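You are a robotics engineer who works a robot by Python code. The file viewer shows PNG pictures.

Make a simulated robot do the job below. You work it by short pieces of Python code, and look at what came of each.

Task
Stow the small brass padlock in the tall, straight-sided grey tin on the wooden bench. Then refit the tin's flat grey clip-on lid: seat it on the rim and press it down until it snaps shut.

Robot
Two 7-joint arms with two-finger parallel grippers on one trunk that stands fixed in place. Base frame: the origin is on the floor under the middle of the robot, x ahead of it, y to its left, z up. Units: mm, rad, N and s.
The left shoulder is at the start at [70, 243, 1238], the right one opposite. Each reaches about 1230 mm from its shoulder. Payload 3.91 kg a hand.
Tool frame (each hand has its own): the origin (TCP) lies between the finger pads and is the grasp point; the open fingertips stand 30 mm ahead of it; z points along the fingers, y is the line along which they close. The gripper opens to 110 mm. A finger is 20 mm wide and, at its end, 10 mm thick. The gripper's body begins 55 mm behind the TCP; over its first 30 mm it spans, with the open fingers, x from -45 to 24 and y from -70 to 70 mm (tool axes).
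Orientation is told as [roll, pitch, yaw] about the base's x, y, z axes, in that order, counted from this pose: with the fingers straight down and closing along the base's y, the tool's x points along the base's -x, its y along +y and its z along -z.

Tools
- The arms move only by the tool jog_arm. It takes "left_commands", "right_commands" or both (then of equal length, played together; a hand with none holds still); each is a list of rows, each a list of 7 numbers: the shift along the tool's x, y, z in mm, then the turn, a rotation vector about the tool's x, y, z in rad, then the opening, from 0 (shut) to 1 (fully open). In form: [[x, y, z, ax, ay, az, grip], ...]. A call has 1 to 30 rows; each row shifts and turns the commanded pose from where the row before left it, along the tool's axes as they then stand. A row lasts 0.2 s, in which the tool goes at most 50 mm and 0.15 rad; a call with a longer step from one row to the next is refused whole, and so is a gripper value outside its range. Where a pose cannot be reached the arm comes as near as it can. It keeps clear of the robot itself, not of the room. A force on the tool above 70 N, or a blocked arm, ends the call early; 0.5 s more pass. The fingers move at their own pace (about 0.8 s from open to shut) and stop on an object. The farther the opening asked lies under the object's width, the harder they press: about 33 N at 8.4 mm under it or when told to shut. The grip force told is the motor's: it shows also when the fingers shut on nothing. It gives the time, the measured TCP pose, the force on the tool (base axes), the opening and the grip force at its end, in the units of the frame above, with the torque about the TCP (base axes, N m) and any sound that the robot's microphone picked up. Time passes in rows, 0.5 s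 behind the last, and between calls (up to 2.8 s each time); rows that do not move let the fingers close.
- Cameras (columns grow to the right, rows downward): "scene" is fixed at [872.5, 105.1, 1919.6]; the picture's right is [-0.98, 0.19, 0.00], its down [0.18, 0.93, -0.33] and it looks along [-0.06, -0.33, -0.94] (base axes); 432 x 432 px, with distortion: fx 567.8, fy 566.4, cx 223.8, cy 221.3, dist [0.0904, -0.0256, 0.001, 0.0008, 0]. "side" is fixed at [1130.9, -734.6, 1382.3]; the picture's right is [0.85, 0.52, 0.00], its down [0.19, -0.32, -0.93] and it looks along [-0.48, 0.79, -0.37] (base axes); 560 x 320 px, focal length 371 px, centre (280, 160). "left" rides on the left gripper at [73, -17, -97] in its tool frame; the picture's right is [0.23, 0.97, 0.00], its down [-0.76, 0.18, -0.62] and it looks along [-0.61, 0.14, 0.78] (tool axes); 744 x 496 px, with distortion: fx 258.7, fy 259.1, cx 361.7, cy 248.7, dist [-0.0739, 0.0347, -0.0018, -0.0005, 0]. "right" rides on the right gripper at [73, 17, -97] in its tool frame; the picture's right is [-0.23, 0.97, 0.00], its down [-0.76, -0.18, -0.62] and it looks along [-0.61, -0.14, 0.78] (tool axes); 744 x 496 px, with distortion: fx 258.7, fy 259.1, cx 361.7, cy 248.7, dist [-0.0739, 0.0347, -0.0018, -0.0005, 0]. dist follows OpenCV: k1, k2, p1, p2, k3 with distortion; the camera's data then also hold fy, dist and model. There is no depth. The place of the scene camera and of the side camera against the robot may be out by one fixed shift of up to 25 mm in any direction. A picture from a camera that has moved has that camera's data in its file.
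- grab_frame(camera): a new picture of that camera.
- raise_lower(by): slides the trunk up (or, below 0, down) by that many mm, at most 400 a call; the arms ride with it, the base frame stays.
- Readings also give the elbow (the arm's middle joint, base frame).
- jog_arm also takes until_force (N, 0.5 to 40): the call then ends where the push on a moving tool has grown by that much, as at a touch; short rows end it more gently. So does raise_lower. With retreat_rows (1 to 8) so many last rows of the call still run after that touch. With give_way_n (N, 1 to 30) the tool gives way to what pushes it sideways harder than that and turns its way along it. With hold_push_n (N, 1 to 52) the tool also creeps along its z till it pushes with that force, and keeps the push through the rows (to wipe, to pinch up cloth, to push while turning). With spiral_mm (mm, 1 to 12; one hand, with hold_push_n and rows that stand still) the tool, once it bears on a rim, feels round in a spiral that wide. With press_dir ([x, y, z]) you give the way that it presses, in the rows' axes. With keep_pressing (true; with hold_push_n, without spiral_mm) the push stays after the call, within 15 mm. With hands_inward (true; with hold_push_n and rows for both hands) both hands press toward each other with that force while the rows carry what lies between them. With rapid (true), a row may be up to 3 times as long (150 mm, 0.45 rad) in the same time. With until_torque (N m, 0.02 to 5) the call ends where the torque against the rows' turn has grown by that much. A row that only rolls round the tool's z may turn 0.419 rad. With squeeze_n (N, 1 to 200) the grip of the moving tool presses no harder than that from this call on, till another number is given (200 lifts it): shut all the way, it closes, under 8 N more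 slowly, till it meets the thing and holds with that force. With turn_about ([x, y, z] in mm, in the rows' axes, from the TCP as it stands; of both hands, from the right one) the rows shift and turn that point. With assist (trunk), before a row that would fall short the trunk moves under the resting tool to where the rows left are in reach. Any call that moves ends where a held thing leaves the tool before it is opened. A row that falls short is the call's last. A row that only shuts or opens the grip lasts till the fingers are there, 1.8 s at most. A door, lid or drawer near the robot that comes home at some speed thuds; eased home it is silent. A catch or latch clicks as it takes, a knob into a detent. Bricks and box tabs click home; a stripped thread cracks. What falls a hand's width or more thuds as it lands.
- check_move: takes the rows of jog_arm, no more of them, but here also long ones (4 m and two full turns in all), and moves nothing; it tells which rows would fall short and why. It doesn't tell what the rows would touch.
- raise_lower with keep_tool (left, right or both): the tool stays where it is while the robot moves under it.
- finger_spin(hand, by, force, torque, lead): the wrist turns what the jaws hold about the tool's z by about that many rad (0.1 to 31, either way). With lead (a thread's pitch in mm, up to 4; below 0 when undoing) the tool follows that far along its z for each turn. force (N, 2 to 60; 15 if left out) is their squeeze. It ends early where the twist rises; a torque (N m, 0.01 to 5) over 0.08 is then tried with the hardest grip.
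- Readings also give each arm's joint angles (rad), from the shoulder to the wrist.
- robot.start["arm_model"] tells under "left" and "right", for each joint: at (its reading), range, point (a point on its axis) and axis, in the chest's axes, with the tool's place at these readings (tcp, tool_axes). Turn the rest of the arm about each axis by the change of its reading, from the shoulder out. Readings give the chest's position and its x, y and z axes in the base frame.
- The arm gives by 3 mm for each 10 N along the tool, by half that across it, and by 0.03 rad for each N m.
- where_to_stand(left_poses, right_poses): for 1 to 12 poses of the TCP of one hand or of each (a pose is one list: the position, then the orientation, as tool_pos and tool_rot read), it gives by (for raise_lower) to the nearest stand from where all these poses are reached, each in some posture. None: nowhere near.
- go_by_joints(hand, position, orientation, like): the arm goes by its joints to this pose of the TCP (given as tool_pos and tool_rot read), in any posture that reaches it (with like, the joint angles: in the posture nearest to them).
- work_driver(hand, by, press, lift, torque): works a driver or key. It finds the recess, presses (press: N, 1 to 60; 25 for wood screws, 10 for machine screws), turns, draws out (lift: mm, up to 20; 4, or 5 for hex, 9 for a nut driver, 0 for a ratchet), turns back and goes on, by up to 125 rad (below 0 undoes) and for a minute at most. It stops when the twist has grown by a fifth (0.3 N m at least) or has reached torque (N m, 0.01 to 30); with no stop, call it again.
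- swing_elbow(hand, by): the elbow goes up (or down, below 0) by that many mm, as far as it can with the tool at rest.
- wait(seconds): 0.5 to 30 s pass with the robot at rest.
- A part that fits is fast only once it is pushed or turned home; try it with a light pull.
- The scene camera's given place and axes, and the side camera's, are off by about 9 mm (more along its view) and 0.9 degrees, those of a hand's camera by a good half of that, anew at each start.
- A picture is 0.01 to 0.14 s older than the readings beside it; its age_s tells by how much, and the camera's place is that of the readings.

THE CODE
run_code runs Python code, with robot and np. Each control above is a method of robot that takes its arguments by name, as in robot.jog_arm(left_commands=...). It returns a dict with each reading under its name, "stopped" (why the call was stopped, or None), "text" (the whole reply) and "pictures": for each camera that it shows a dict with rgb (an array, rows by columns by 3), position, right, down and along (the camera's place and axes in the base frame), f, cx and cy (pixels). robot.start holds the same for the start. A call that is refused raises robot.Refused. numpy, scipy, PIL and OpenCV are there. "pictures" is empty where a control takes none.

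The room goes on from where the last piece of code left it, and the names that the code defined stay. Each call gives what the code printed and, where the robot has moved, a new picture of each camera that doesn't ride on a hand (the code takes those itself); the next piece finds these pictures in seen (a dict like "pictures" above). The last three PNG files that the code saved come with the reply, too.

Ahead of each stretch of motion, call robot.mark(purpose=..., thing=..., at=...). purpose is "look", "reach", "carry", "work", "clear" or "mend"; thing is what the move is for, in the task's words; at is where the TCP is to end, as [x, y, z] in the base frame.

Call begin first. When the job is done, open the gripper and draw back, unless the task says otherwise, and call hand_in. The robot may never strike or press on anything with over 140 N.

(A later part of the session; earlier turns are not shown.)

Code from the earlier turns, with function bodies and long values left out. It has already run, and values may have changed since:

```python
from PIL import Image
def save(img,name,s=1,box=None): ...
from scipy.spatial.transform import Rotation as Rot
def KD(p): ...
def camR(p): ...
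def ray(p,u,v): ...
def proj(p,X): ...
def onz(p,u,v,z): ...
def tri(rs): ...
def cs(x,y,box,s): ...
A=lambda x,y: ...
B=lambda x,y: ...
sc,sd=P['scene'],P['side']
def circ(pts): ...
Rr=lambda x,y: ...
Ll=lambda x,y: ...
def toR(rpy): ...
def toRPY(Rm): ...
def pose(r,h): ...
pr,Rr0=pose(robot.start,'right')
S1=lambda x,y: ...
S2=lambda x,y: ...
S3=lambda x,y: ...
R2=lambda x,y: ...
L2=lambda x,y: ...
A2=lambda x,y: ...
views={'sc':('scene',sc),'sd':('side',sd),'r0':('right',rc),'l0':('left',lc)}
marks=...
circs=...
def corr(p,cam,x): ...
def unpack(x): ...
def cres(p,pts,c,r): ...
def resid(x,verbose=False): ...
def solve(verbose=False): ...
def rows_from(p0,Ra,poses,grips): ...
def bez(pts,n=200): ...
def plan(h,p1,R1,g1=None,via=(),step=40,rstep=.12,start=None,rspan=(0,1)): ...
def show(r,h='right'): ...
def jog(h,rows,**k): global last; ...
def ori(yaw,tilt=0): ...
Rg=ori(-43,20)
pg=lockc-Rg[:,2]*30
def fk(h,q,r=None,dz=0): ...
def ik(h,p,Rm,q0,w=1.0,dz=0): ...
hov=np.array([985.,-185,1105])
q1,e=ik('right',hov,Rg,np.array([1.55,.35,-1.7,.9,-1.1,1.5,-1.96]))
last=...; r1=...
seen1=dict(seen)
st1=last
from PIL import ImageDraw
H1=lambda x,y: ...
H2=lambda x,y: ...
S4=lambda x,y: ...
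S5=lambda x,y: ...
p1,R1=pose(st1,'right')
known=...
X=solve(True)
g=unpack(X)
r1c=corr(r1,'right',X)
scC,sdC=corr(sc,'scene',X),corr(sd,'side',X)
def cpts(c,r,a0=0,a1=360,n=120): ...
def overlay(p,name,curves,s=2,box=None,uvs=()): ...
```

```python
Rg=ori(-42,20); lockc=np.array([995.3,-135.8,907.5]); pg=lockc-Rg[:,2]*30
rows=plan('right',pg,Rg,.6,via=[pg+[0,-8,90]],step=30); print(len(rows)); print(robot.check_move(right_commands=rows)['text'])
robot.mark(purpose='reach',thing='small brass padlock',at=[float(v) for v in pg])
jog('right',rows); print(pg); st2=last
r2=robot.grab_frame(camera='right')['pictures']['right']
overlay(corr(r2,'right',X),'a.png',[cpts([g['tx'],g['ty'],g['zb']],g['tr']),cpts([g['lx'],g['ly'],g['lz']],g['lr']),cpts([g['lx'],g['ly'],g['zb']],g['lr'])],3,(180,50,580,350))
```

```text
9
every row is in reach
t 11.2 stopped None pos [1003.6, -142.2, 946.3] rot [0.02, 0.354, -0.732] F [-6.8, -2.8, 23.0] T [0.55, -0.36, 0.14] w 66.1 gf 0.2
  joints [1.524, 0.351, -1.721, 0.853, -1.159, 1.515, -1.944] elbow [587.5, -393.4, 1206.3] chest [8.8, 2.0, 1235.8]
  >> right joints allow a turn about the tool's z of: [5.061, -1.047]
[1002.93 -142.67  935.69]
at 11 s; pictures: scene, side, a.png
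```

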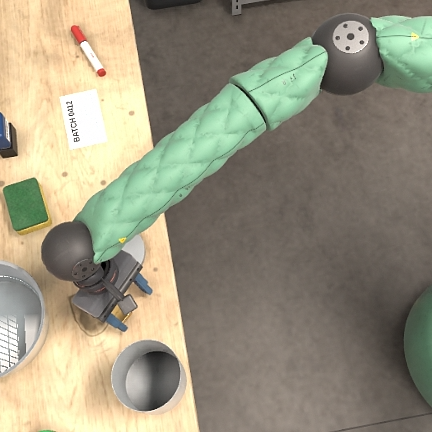

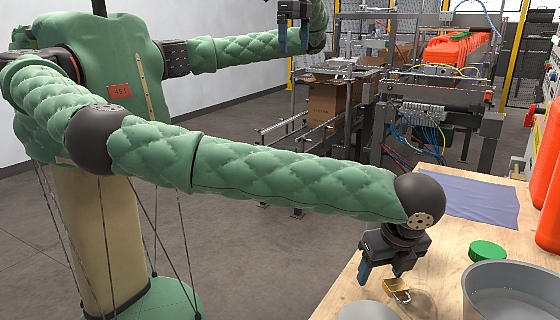

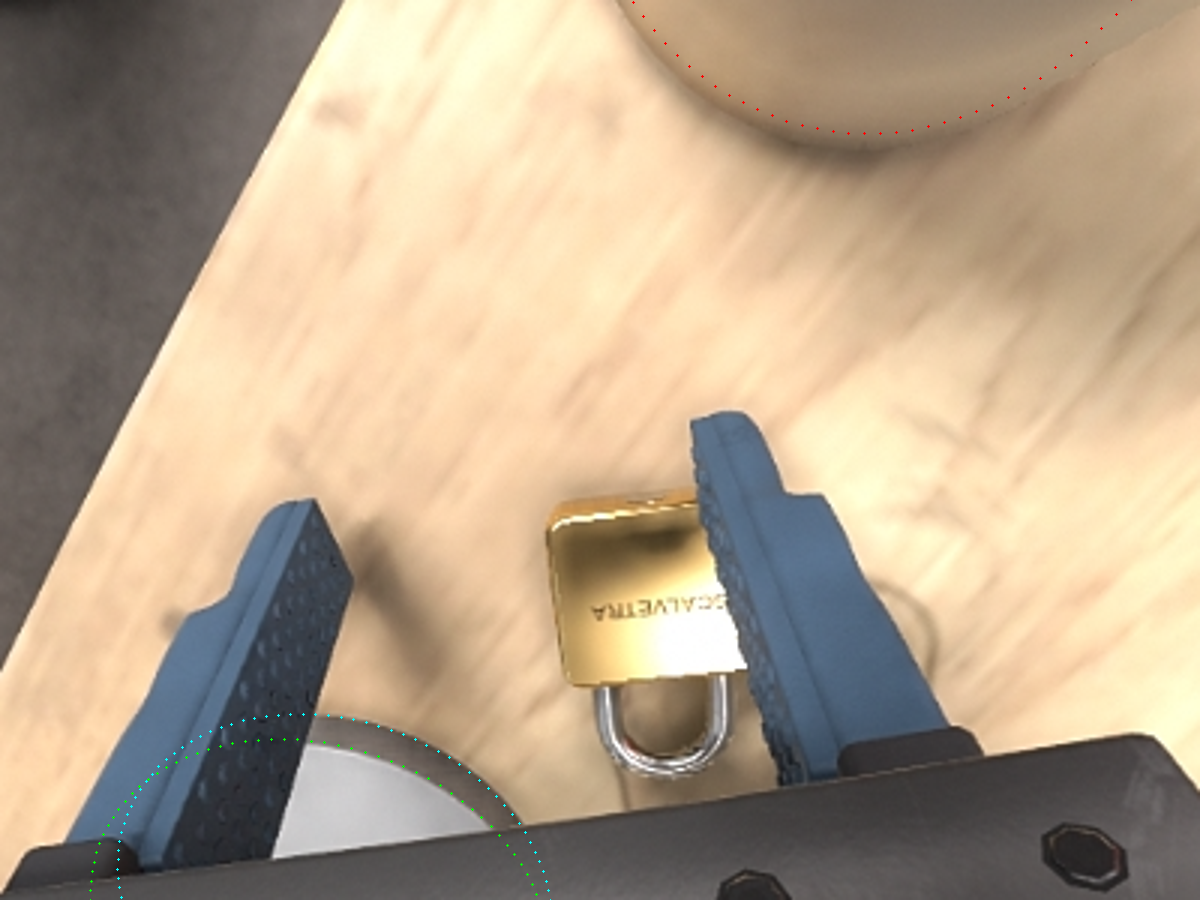

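```python
r2c=corr(r2,'right',X); H3=lambda x,y: cs(x,y,(180,50),3)
for q in [(545,517),(695,503),(567,687),(745,670),(666,776),(603,688),(722,675)]: print(q,onz(r2c,*H3(*q),914.5))
save(np.hstack([seen1['side']['rgb'][180:320,320:480],seen['side']['rgb'][180:320,320:480]]),'a.png',5)
save(np.hstack([seen1['scene']['rgb'][215:425,50:200],seen['scene']['rgb'][215:425,50:200]]),'b.png',5)
print(last['text'])
```

```text
(545, 517) [1001.51 -133.83  914.5 ]
(695, 503) [1021.61 -115.72  914.5 ]
(567, 687) [1024.71 -158.59  914.5 ]
(745, 670) [1049.9  -135.11  914.5 ]
(666, 776) [1052.51 -162.44  914.5 ]
(603, 688) [1030.43 -154.53  914.5 ]
(722, 675) [1047.05 -138.56  914.5 ]
t: 11.2
left_tool_pos: [602.5, 217.8, 1321.3]
left_tool_rot: [0.0, 0.001, 0.001]
left_contact_force: [0.0, 0.2, 0.3]
left_torque: [-0.02, 0.02, 0.0]
left_grip_width: 109.8
left_finger_force: 0.0
left_joint angles: [1.703, 0.881, -1.131, 2.077, 1.925, -1.991, 1.288]
left_elbow: [434.3, 639.0, 1301.4]
right_tool_pos: [1003.6, -142.2, 946.3]
right_tool_rot: [0.02, 0.354, -0.732]
right_contact_force: [-6.8, -2.8, 23.0]
right_torque: [0.55, -0.36, 0.14]
right_grip_width: 66.1
right_finger_force: 0.2
right_joint angles: [1.524, 0.351, -1.721, 0.853, -1.159, 1.515, -1.944]
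right_elbow: [587.5, -393.4, 1206.3]
right joints allow a turn about the tool's z of: [5.061, -1.047]
trunk travel left (down, up): [-683.0, 257.0]
chest position: [8.8, 2.0, 1235.8]
chest axes: [[1.0, -0.0003, -0.0076], [0.0003, 1.0, -0.0014], [0.0076, 0.0014, 1.0]]
at 11 s; pictures: a.png, b.png
```

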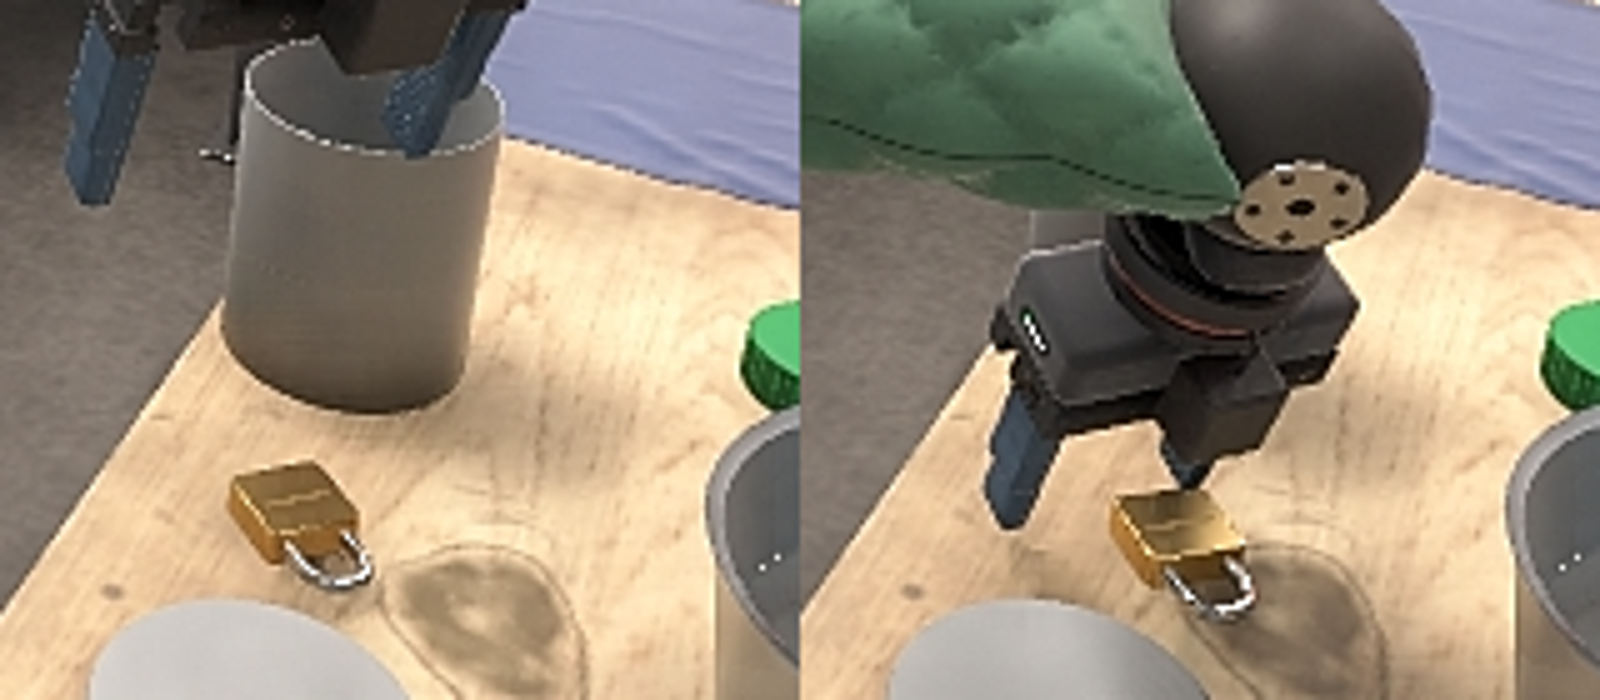

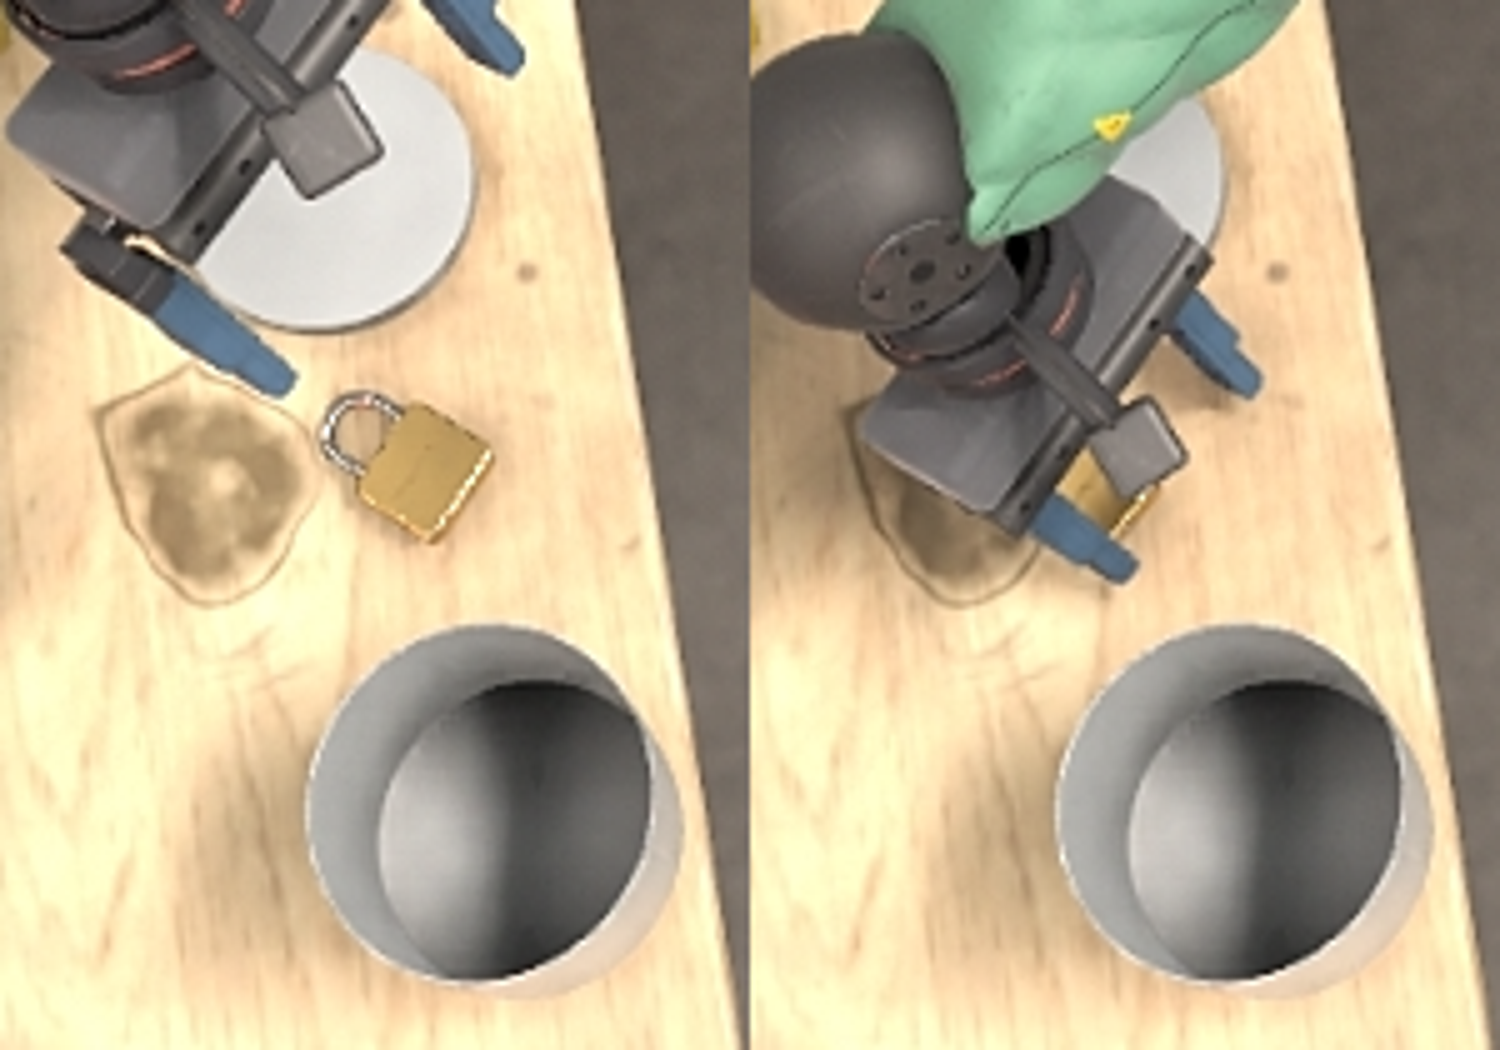

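```python
Rg=ori(-47,14); lockc=np.array([1027.2,-133.2,906.0]); pg=lockc-Rg[:,2]*30
p0,_=pose(last,'right'); tgt=pg+[0,0,32]
rows=plan('right',tgt,Rg,.6,via=[p0+[0,0,30]],step=15,rspan=(.3,1)); print(len(rows)); print(robot.check_move(right_commands=rows)['text'])
robot.mark(purpose='mend',thing='small brass padlock',at=[float(v) for v in tgt])
jog('right',rows); print(tgt,toRPY(Rg).tolist()); st3=last
r3=robot.grab_frame(camera='right')['pictures']['right']; r3c=corr(r3,'right',X)
def rect(c,yaw,a,b,z):
    u=np.array([np.cos(np.radians(yaw)),np.sin(np.radians(yaw))]);v=np.array([-u[1],u[0]]);o=[]
    for t in np.linspace(-1,1,12):
        for s in (-1,1): o+=[[*(c[:2]+u*a*t+v*b*s),z],[*(c[:2]+u*a*s+v*b*t),z]]
    return np.array(o)
overlay(r3c,'a.png',[rect(lockc,-47,17.2,19.5,914.5),cpts([g['tx'],g['ty'],g['zb']],g['tr']),cpts([g['lx'],g['ly'],g['lz']],g['lr'])],3,(180,20,580,350))
```

```text
5
every row is in reach
t 12.7 stopped None pos [1030.8, -136.9, 954.8] rot [-0.018, 0.241, -0.818] F [-0.7, -0.4, -0.6] T [-0.02, 0.01, -0.02] w 67.0 gf 0.0
  joints [1.555, 0.298, -1.758, 0.789, -1.222, 1.499, -1.869] elbow [599.3, -365.8, 1223.2] chest [14.0, 2.6, 1234.7]
  >> right joints allow a turn about the tool's z of: [5.061, -1.047]
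[1032.15 -138.51  967.11] [0.0, 0.24434609527920648, -0.8203047484373349]
at 13 s; pictures: scene, side, a.png
```

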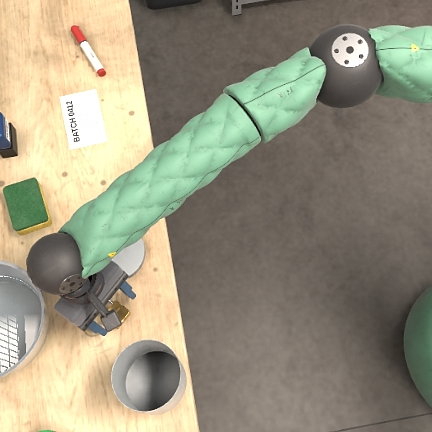

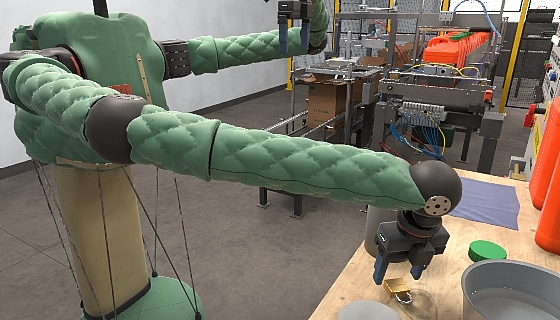

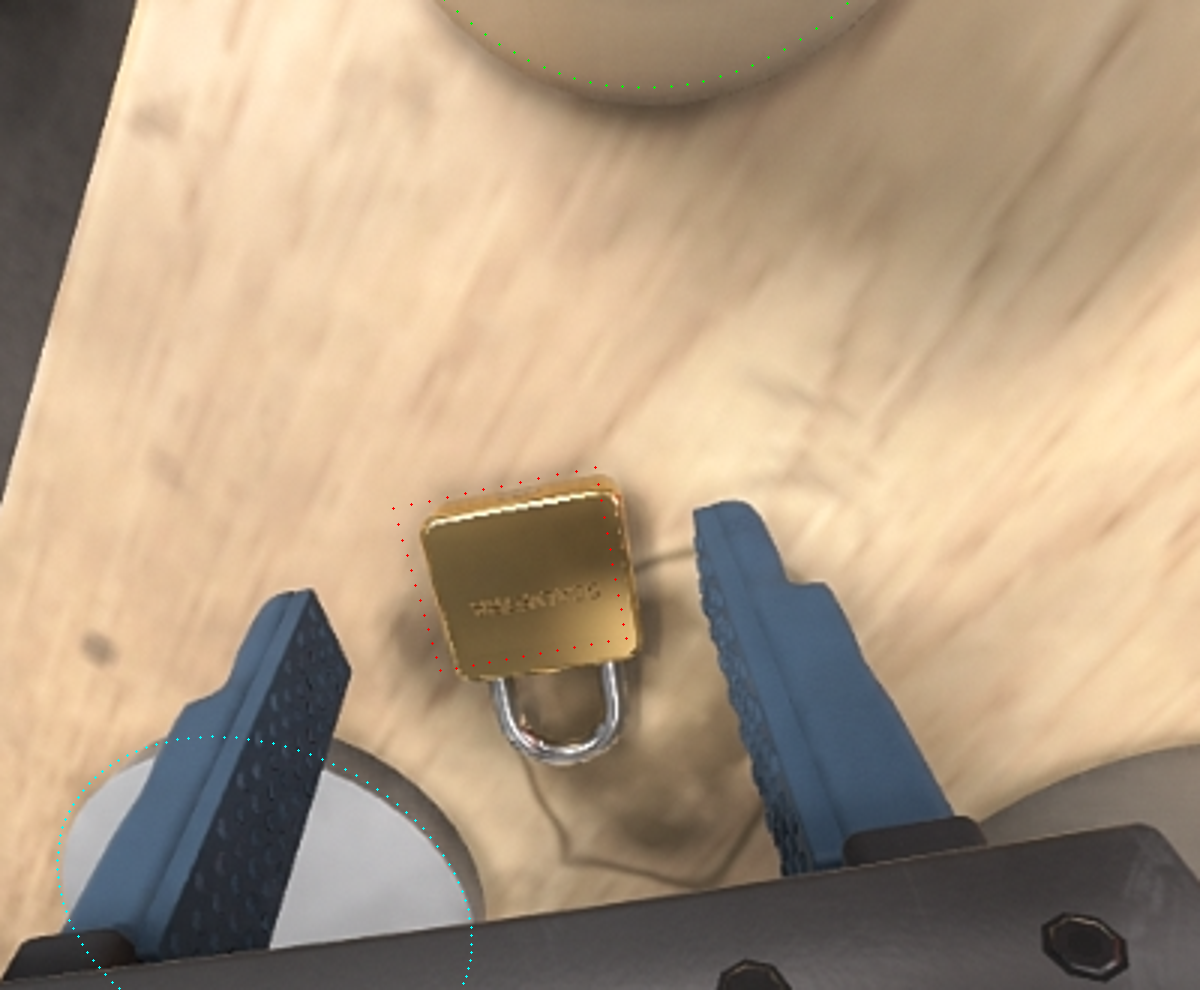

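```python
H4=lambda x,y: cs(x,y,(180,20),3)
cn=np.array([onz(r3c,*H4(*q),914.5) for q in [(418,524),(621,486),(640,658),(458,684)]]); print(cn)
c=cn.mean(0); ax=(cn[2]+cn[3]-cn[0]-cn[1]); ay=(cn[1]+cn[2]-cn[0]-cn[3]); yaw=(np.degrees(np.arctan2(ax[1],ax[0]))+np.degrees(np.arctan2(ay[1],ay[0]))-90)/2; print(c,yaw)
Rg=ori(yaw,14); lockc=np.array([c[0],c[1],905.5]); pg=lockc-Rg[:,2]*30
p0,_=pose(last,'right')
rows=plan('right',pg,Rg,.6,via=[[pg[0],pg[1],p0[2]-6]],step=6); print(len(rows))
robot.mark(purpose='reach',thing='small brass padlock',at=[float(v) for v in pg])
jog('right',rows,until_force=5); print(pg); st4=last
r4=robot.grab_frame(camera='right')['pictures']['right']; r4c=corr(r4,'right',X)
overlay(r4c,'a.png',[rect(lockc,yaw,17.2,19.5,914.5),cpts([g['tx'],g['ty'],g['zb']],g['tr']),cpts([g['lx'],g['ly'],g['lz']],g['lr'])],3,(180,20,580,350))
```

```text
[[1006.55 -134.12  914.5 ]
 [1035.63 -107.67  914.5 ]
 [1057.83 -134.44  914.5 ]
 [1029.2  -159.74  914.5 ]]
[1032.3  -133.99  914.5 ] -48.7721192354618
6
t 14.2 stopped None pos [1037.8, -139.4, 936.0] rot [-0.003, 0.243, -0.854] F [0.0, 0.2, 0.3] T [0.0, 0.0, 0.01] w 67.0 gf 0.1
  joints [1.531, 0.293, -1.754, 0.763, -1.225, 1.464, -1.855] elbow [596.8, -365.1, 1207.2] chest [13.7, 2.6, 1234.7]
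  >> right joints allow a turn about the tool's z of: [5.061, -1.047]
[1037.09 -139.45  934.61]
at 14 s; pictures: scene, side, a.png
```

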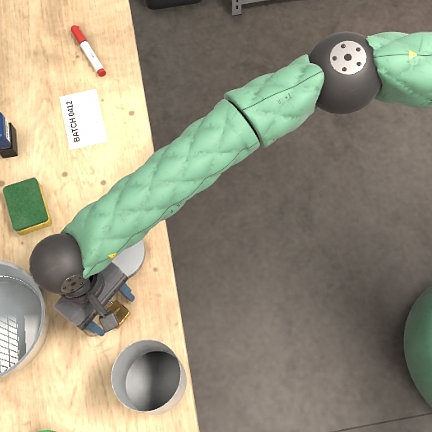

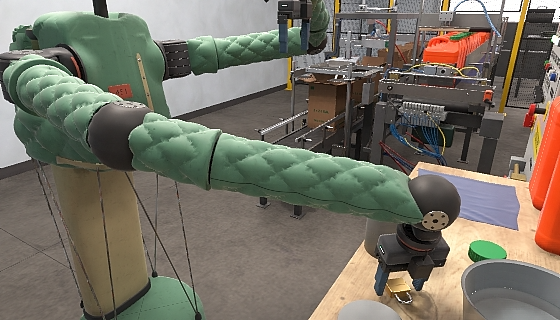

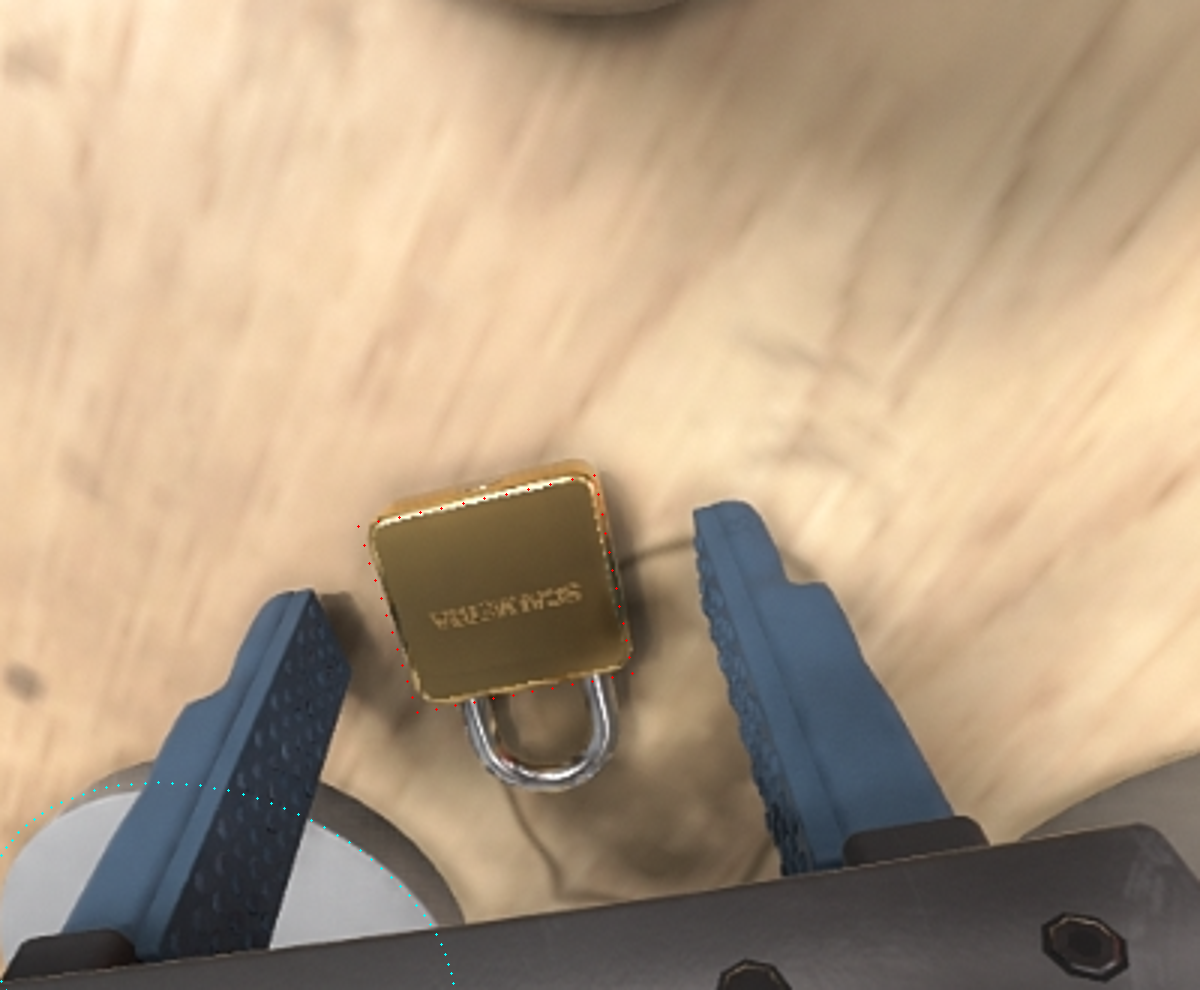

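```python
p0,Ra=pose(last,'right')
d=Ra.T@np.array([0,0,-2.2])
jog('right',[[*map(float,d),0,0,0,.48],[0,0,0,0,0,0,0.]])
if 33<last['right_grip_width']<43:
    p0,Ra=pose(last,'right'); Rt=ori(-45,0); top=np.array([g['tx']-4,g['ty']+4,g['tz']+70])
    rows=plan('right',top,Rt,0,via=[p0+[0,0,190],top+[35,-85,25]],step=35,rspan=(.2,.95)); print(len(rows))
    C=bez([p0,p0+[0,0,190],top+[35,-85,25],top],12); print(np.c_[C,np.hypot(C[:,0]-g['tx'],C[:,1]-g['ty'])])
    t=robot.check_move(right_commands=rows)['text']; print(t)
    if t.startswith('every'):
        robot.mark(purpose='carry',thing='small brass padlock',at=[float(top[0]),float(top[1]),975.])
        jog('right',rows); print(top); st5=last
        r5=robot.grab_frame(camera='right')['pictures']['right']; r5c=corr(r5,'right',X)
        overlay(r5c,'a.png',[cpts([g['tx'],g['ty'],g['tz']],g['tr']),cpts([g['tx'],g['ty'],g['zb']],g['tr']),cpts([g['lx'],g['ly'],g['lz']],g['lr'])],3,(180,20,580,350))
```

```text
t 15.7 stopped None pos [1037.8, -139.4, 933.4] rot [-0.004, 0.241, -0.856] F [0.3, -0.8, -0.2] T [-0.01, -0.04, 0.02] w 39.2 gf 33.3
  joints [1.529, 0.29, -1.754, 0.759, -1.227, 1.466, -1.855] elbow [600.9, -363.2, 1206.5] chest [13.8, 2.5, 1234.7]
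  >> right joints allow a turn about the tool's z of: [5.061, -1.047]
11
[[1037.8  -139.4   933.4   146.46]
 [1037.09 -138.12  980.55  145.  ]
 [1035.02 -134.32 1018.87  140.69]
 [1031.7  -128.11 1049.14  133.67]
 [1027.25 -119.57 1072.14  124.06]
 [1021.77 -108.79 1088.64  111.98]
 [1015.36  -95.85 1099.43   97.57]
 [1008.14  -80.85 1105.27   80.95]
 [1000.22  -63.88 1106.95   62.24]
 [ 991.7   -45.03 1105.24   41.58]
 [ 982.69  -24.37 1100.92   19.13]
 [ 973.3    -2.02 1094.76    5.66]]
every row is in reach
t 18.4 stopped None pos [972.7, -1.7, 1095.8] rot [0.004, -0.001, -0.787] F [0.8, 0.0, -1.8] T [0.03, 0.0, -0.02] w 39.2 gf 32.6
  joints [1.766, 0.26, -1.819, 1.121, -1.321, 1.468, -1.531] elbow [594.7, -351.0, 1336.6] chest [14.1, 3.5, 1238.5]
  >> right joints allow a turn about the tool's z of: [4.712, -1.396]
[ 973.3    -2.02 1094.76]
at 18 s; pictures: scene, side, a.png
```

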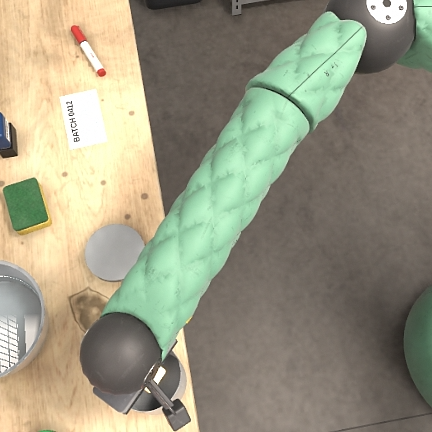

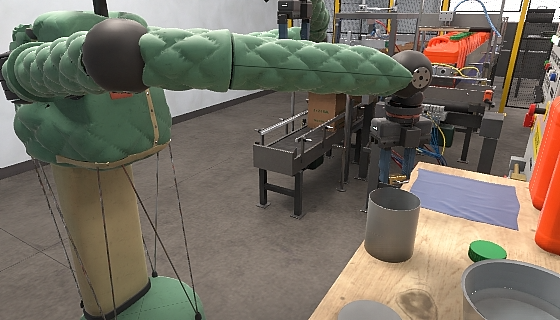

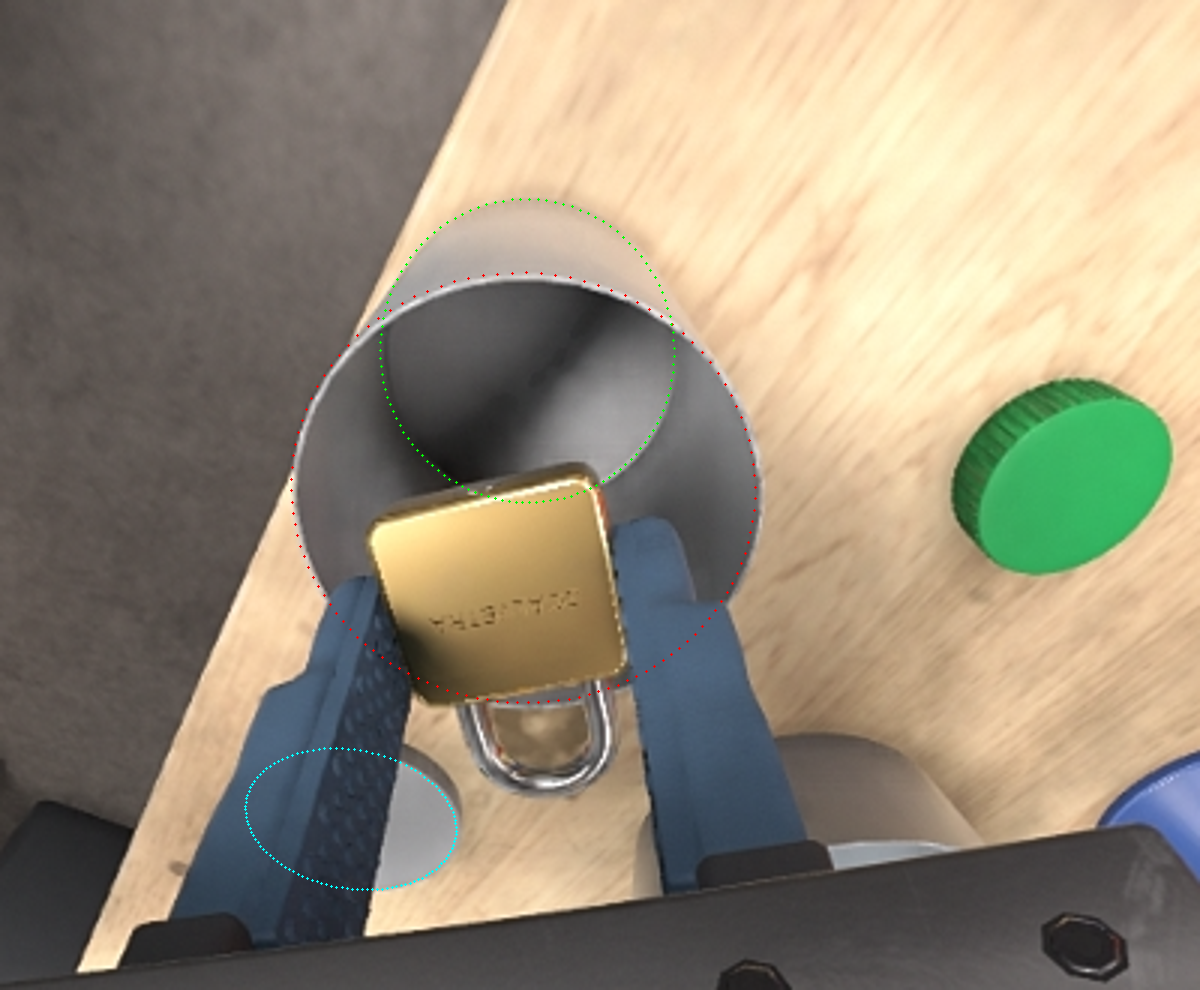

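```python
def intool(pc,st,uv,axis,val):
    p,Rm=pose(st,'right'); o,d=ray(pc,*uv); o=Rm.T@(o-p); d=Rm.T@d; return o+d*(val-o[axis])/d[axis]
for q in [(1080,572),(1172,560),(1230,622),(1297,722),(1020,410),(1150,560),(262,682),(333,678)]: print(q,intool(r1c,st1,H2(*q),0,11))
print('shackle',intool(r5c,st5,H4(552,795),2,22))
rim5=[H4(*q) for q in [(297,480),(320,390),(400,312),(525,278),(640,305),(725,380),(761,490),(745,570),(315,575),(540,707)]]
print(circ([onz(r5c,*q,g['tz']) for q in rim5]))
save(seen['side']['rgb'],'a.png',6,(345,100,445,270))
```

```text
(1080, 572) [ 11.    58.17 -40.55]
(1172, 560) [ 11.    70.08 -41.03]
(1230, 622) [ 11.    69.8  -51.41]
(1297, 722) [ 11.    66.97 -63.28]
(1020, 410) [11.   68.65  1.46]
(1150, 560) [ 11.    67.59 -40.45]
(262, 682) [ 11.   -76.66 -38.68]
(333, 678) [ 11.   -61.12 -39.95]
shackle [-43.29  -2.45  22.  ]
(array([978.75,  -6.38,  52.57]), np.float64(0.19249477977013552))
at 18 s; pictures: a.png
```

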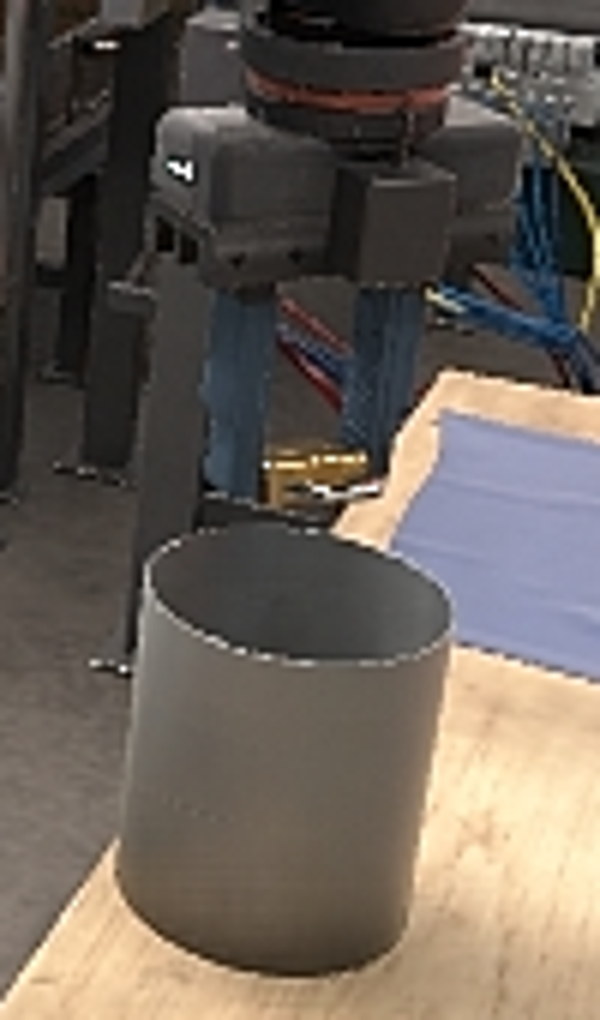

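```python
low=np.array([978.3-3.2,-6.3+3.2,973.0])
p0,_=pose(last,'right')
rows=plan('right',low,Rt,0,via=[[low[0],low[1],p0[2]-15]],step=20)
robot.mark(purpose='carry',thing='small brass padlock',at=[float(v) for v in low])
jog('right',rows,until_force=3); print(low); st6=last
r6=robot.grab_frame(camera='right')['pictures']['right']; r6c=corr(r6,'right',X)
overlay(r6c,'a.png',[cpts([g['tx'],g['ty'],g['tz']],g['tr'])],1.6)
save(robot.grab_frame(camera='side')['pictures']['side']['rgb'],'b.png',6,(345,100,445,270))
```

```text
t 24.2 stopped stopped in row 9 (right hand): the force on the tool changed by as much as was asked; the commanded pose now lies on the row's line, as far along as the tool got pos [977.6, -3.1, 972.3] rot [0.002, -0.001, -0.787] F [0.0, 1.3, 0.7] T [-0.08, 0.05, 0.0] w 39.2 gf 33.3
  joints [1.651, 0.244, -1.869, 1.096, -1.379, 1.351, -1.536] elbow [603.8, -336.2, 1270.3] chest [14.0, 3.8, 1238.8]
  >> right joints allow a turn about the tool's z of: [4.712, -1.396]
  >> stopped in row 9 (right hand): the force on the tool changed by as much as was asked; the commanded pose now lies on the row's line, as far along as the tool got
[975.1  -3.1 973. ]
at 24 s; pictures: scene, side, a.png, b.png
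```

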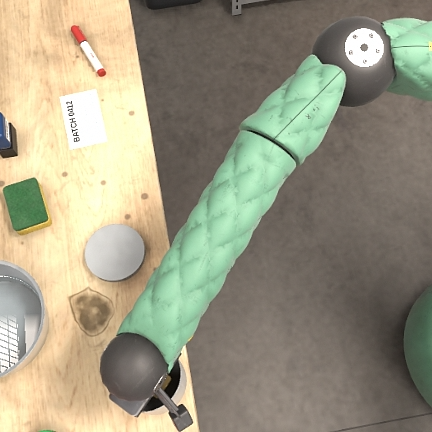

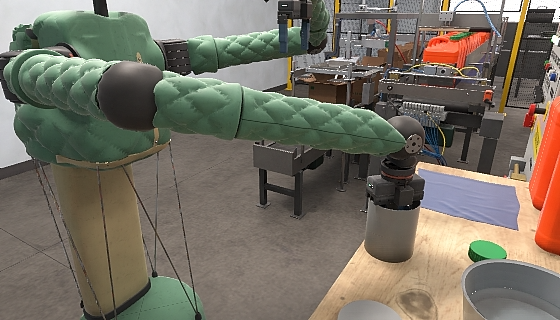

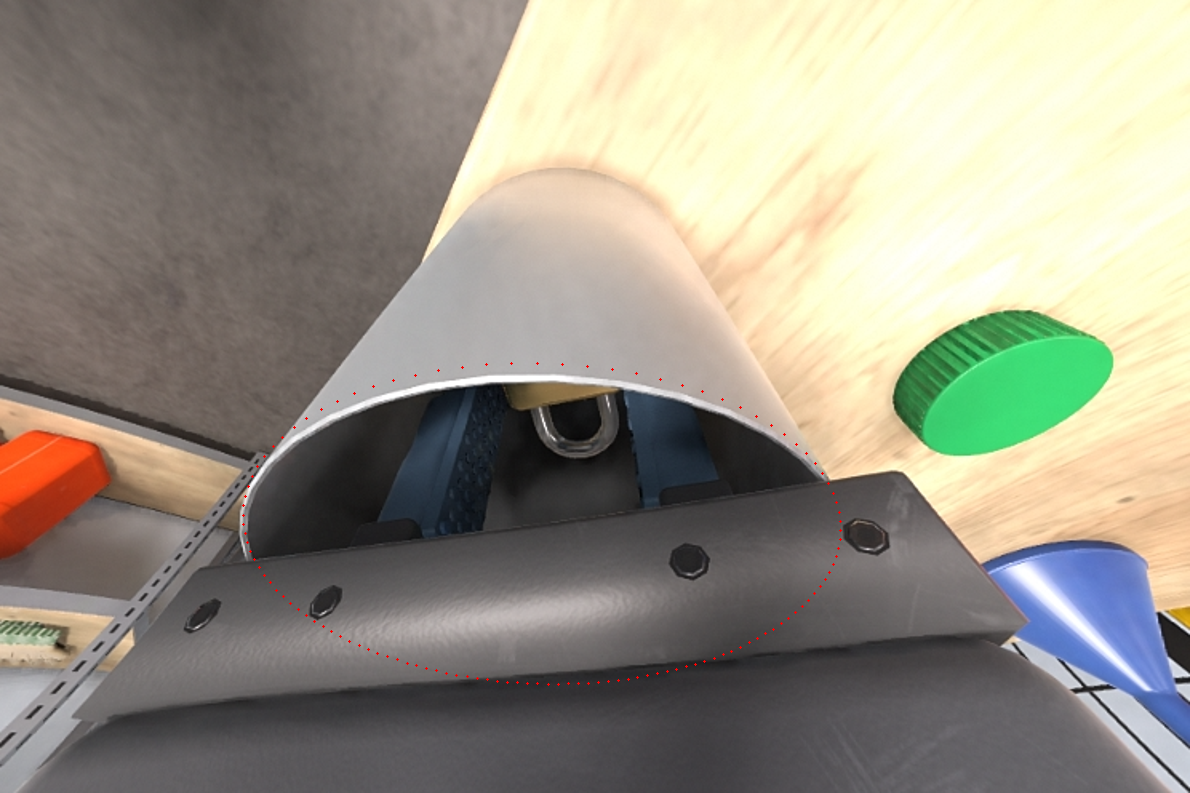

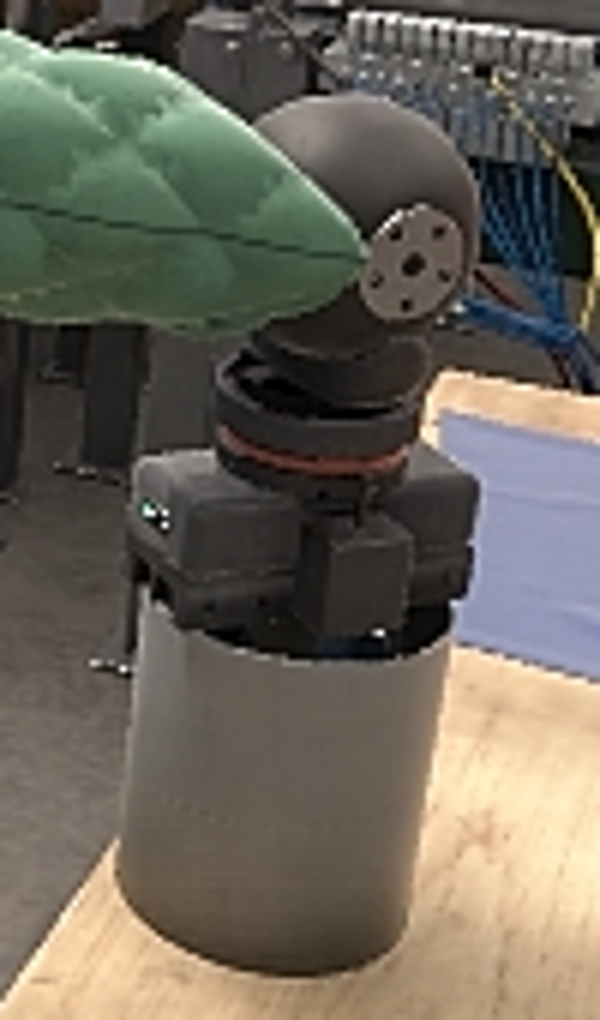

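```python
def gpts(w):
    o=[]
    for s in (-1,1):
        for x in (-11,0,11):
            for z,t in [(30,10),(20,10),(10,11),(3,16),(-10,16),(-25,17),(-40,19),(-54,19)]: o+=[[x,s*w/2,z],[x,s*(w/2+t),z]]
    for y in np.linspace(-65,65,14):
        for x in (-24,0,24): o+=[[x,y,-55]]
    o+=[[-45,-15,-55],[-45,15,-55],[90,17,-85],[73,35,-85],[73,0,-85]]
    return np.array(o,float)
def playback(rows,start):
    p,Rm=start;out=[]
    for r in rows:
        p=p+Rm@r[:3];Rm=Rm@Rot.from_rotvec(r[3:6]).as_matrix();out.append((p,Rm,r[6]))
    return out
def tinclear(Q):
    rr=np.hypot(Q[:,0]-978.5,Q[:,1]+6.3); return np.hypot(rr-52.5,np.maximum(0,Q[:,2]-1027)).min()
p0,Ra=pose(last,'right'); Rl=ori(0); lh=np.array([993.,-249.,962])
rows=plan('right',lh,Rl,.43,via=[p0+[0,0,130],p0+[0,0,150],p0+[0,0,170],[990,-200,1140],[993,-249,1110]],step=40,rspan=(.28,.9))
pb=playback(rows,(p0,Ra)); gv=.43
for r,(p,Rm,_) in zip(rows,pb):
    if gv>.43 or p[2]>1085: gv=min(1,gv+.12)
    r[6]=gv; print(p,round(gv,2),round(tinclear(gpts(gv*110)@Rm.T+p),1))
print(robot.check_move(right_commands=rows)['text'])
```

```text
[977.6   -3.1  984.17] 0.43 6.2
[ 977.6    -3.13 1012.98] 0.43 9.0
[ 977.64   -3.79 1050.27] 0.43 15.2
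[ 977.98   -9.06 1087.08] 0.55 31.1
[ 979.44  -32.29 1114.89] 0.67 57.9
[ 981.69  -68.09 1124.24] 0.79 67.3
[ 984.02 -105.26 1124.2 ] 0.91 67.3
[ 986.32 -141.95 1118.13] 1 65.7
[ 988.51 -177.02 1105.83] 1 73.8
[ 990.46 -208.15 1085.61] 1 89.2
[ 991.9  -231.18 1056.56] 1 104.5
[ 992.68 -243.75 1021.59] 1 113.7
[ 992.95 -248.19  988.62] 1 115.4
[ 993.   -248.95  968.66] 1 116.2
[ 993. -249.  962.] 1 116.2
every row is in reach
at 24 s; pictures: scene, side
```

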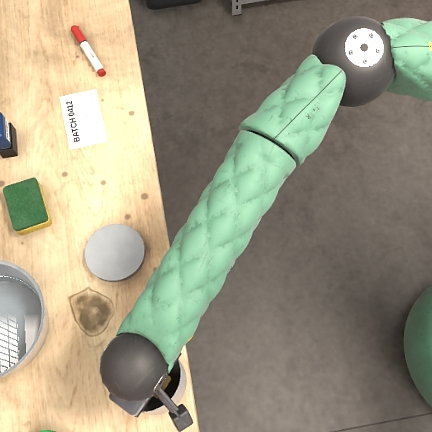

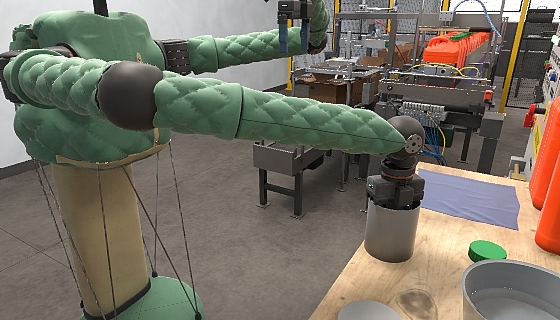

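```python
robot.mark(purpose='clear',thing='small brass padlock',at=[float(v) for v in p0])
jog('right',[[0,0,0,0,0,0,.43]])
if last['right_grip_width']>44:
    robot.mark(purpose='reach',thing='flat grey clip-on lid',at=[993.,-249.,932.])
    jog('right',rows); st7=last
    r7=robot.grab_frame(camera='right')['pictures']['right']; r7c=corr(r7,'right',X)
    overlay(r7c,'a.png',[cpts([g['lx'],g['ly'],g['lz']],g['lr'],n=40),cpts([g['lx'],g['ly'],g['zb']],g['lr'],n=40)],4,(200,110,530,350))
    save(robot.grab_frame(camera='scene')['pictures']['scene']['rgb'],'b.png',5,(50,205,220,432))
```

```text
t 24.8 stopped None pos [977.5, -4.3, 972.0] rot [0.001, -0.001, -0.787] F [-0.2, 1.5, 2.1] T [-0.02, -0.03, 0.0] w 47.3 gf 0.0
  joints [1.649, 0.246, -1.869, 1.096, -1.379, 1.351, -1.536] elbow [603.8, -336.2, 1270.3] chest [13.8, 3.8, 1238.8]
  >> right joints allow a turn about the tool's z of: [4.712, -1.396]
t 28.9 stopped None pos [989.3, -250.0, 963.3] rot [0.002, 0.004, 0.008] F [0.1, 0.2, -0.1] T [-0.01, 0.0, -0.03] w 110.0 gf 0.1
  joints [1.623, 0.55, -1.822, 1.161, -1.44, 1.375, -2.555] elbow [545.7, -493.7, 1251.8] chest [14.0, 1.3, 1236.7]
  >> right joints allow a turn about the tool's z of: [5.76, -0.349]
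at 29 s; pictures: scene, side, a.png, b.png
```

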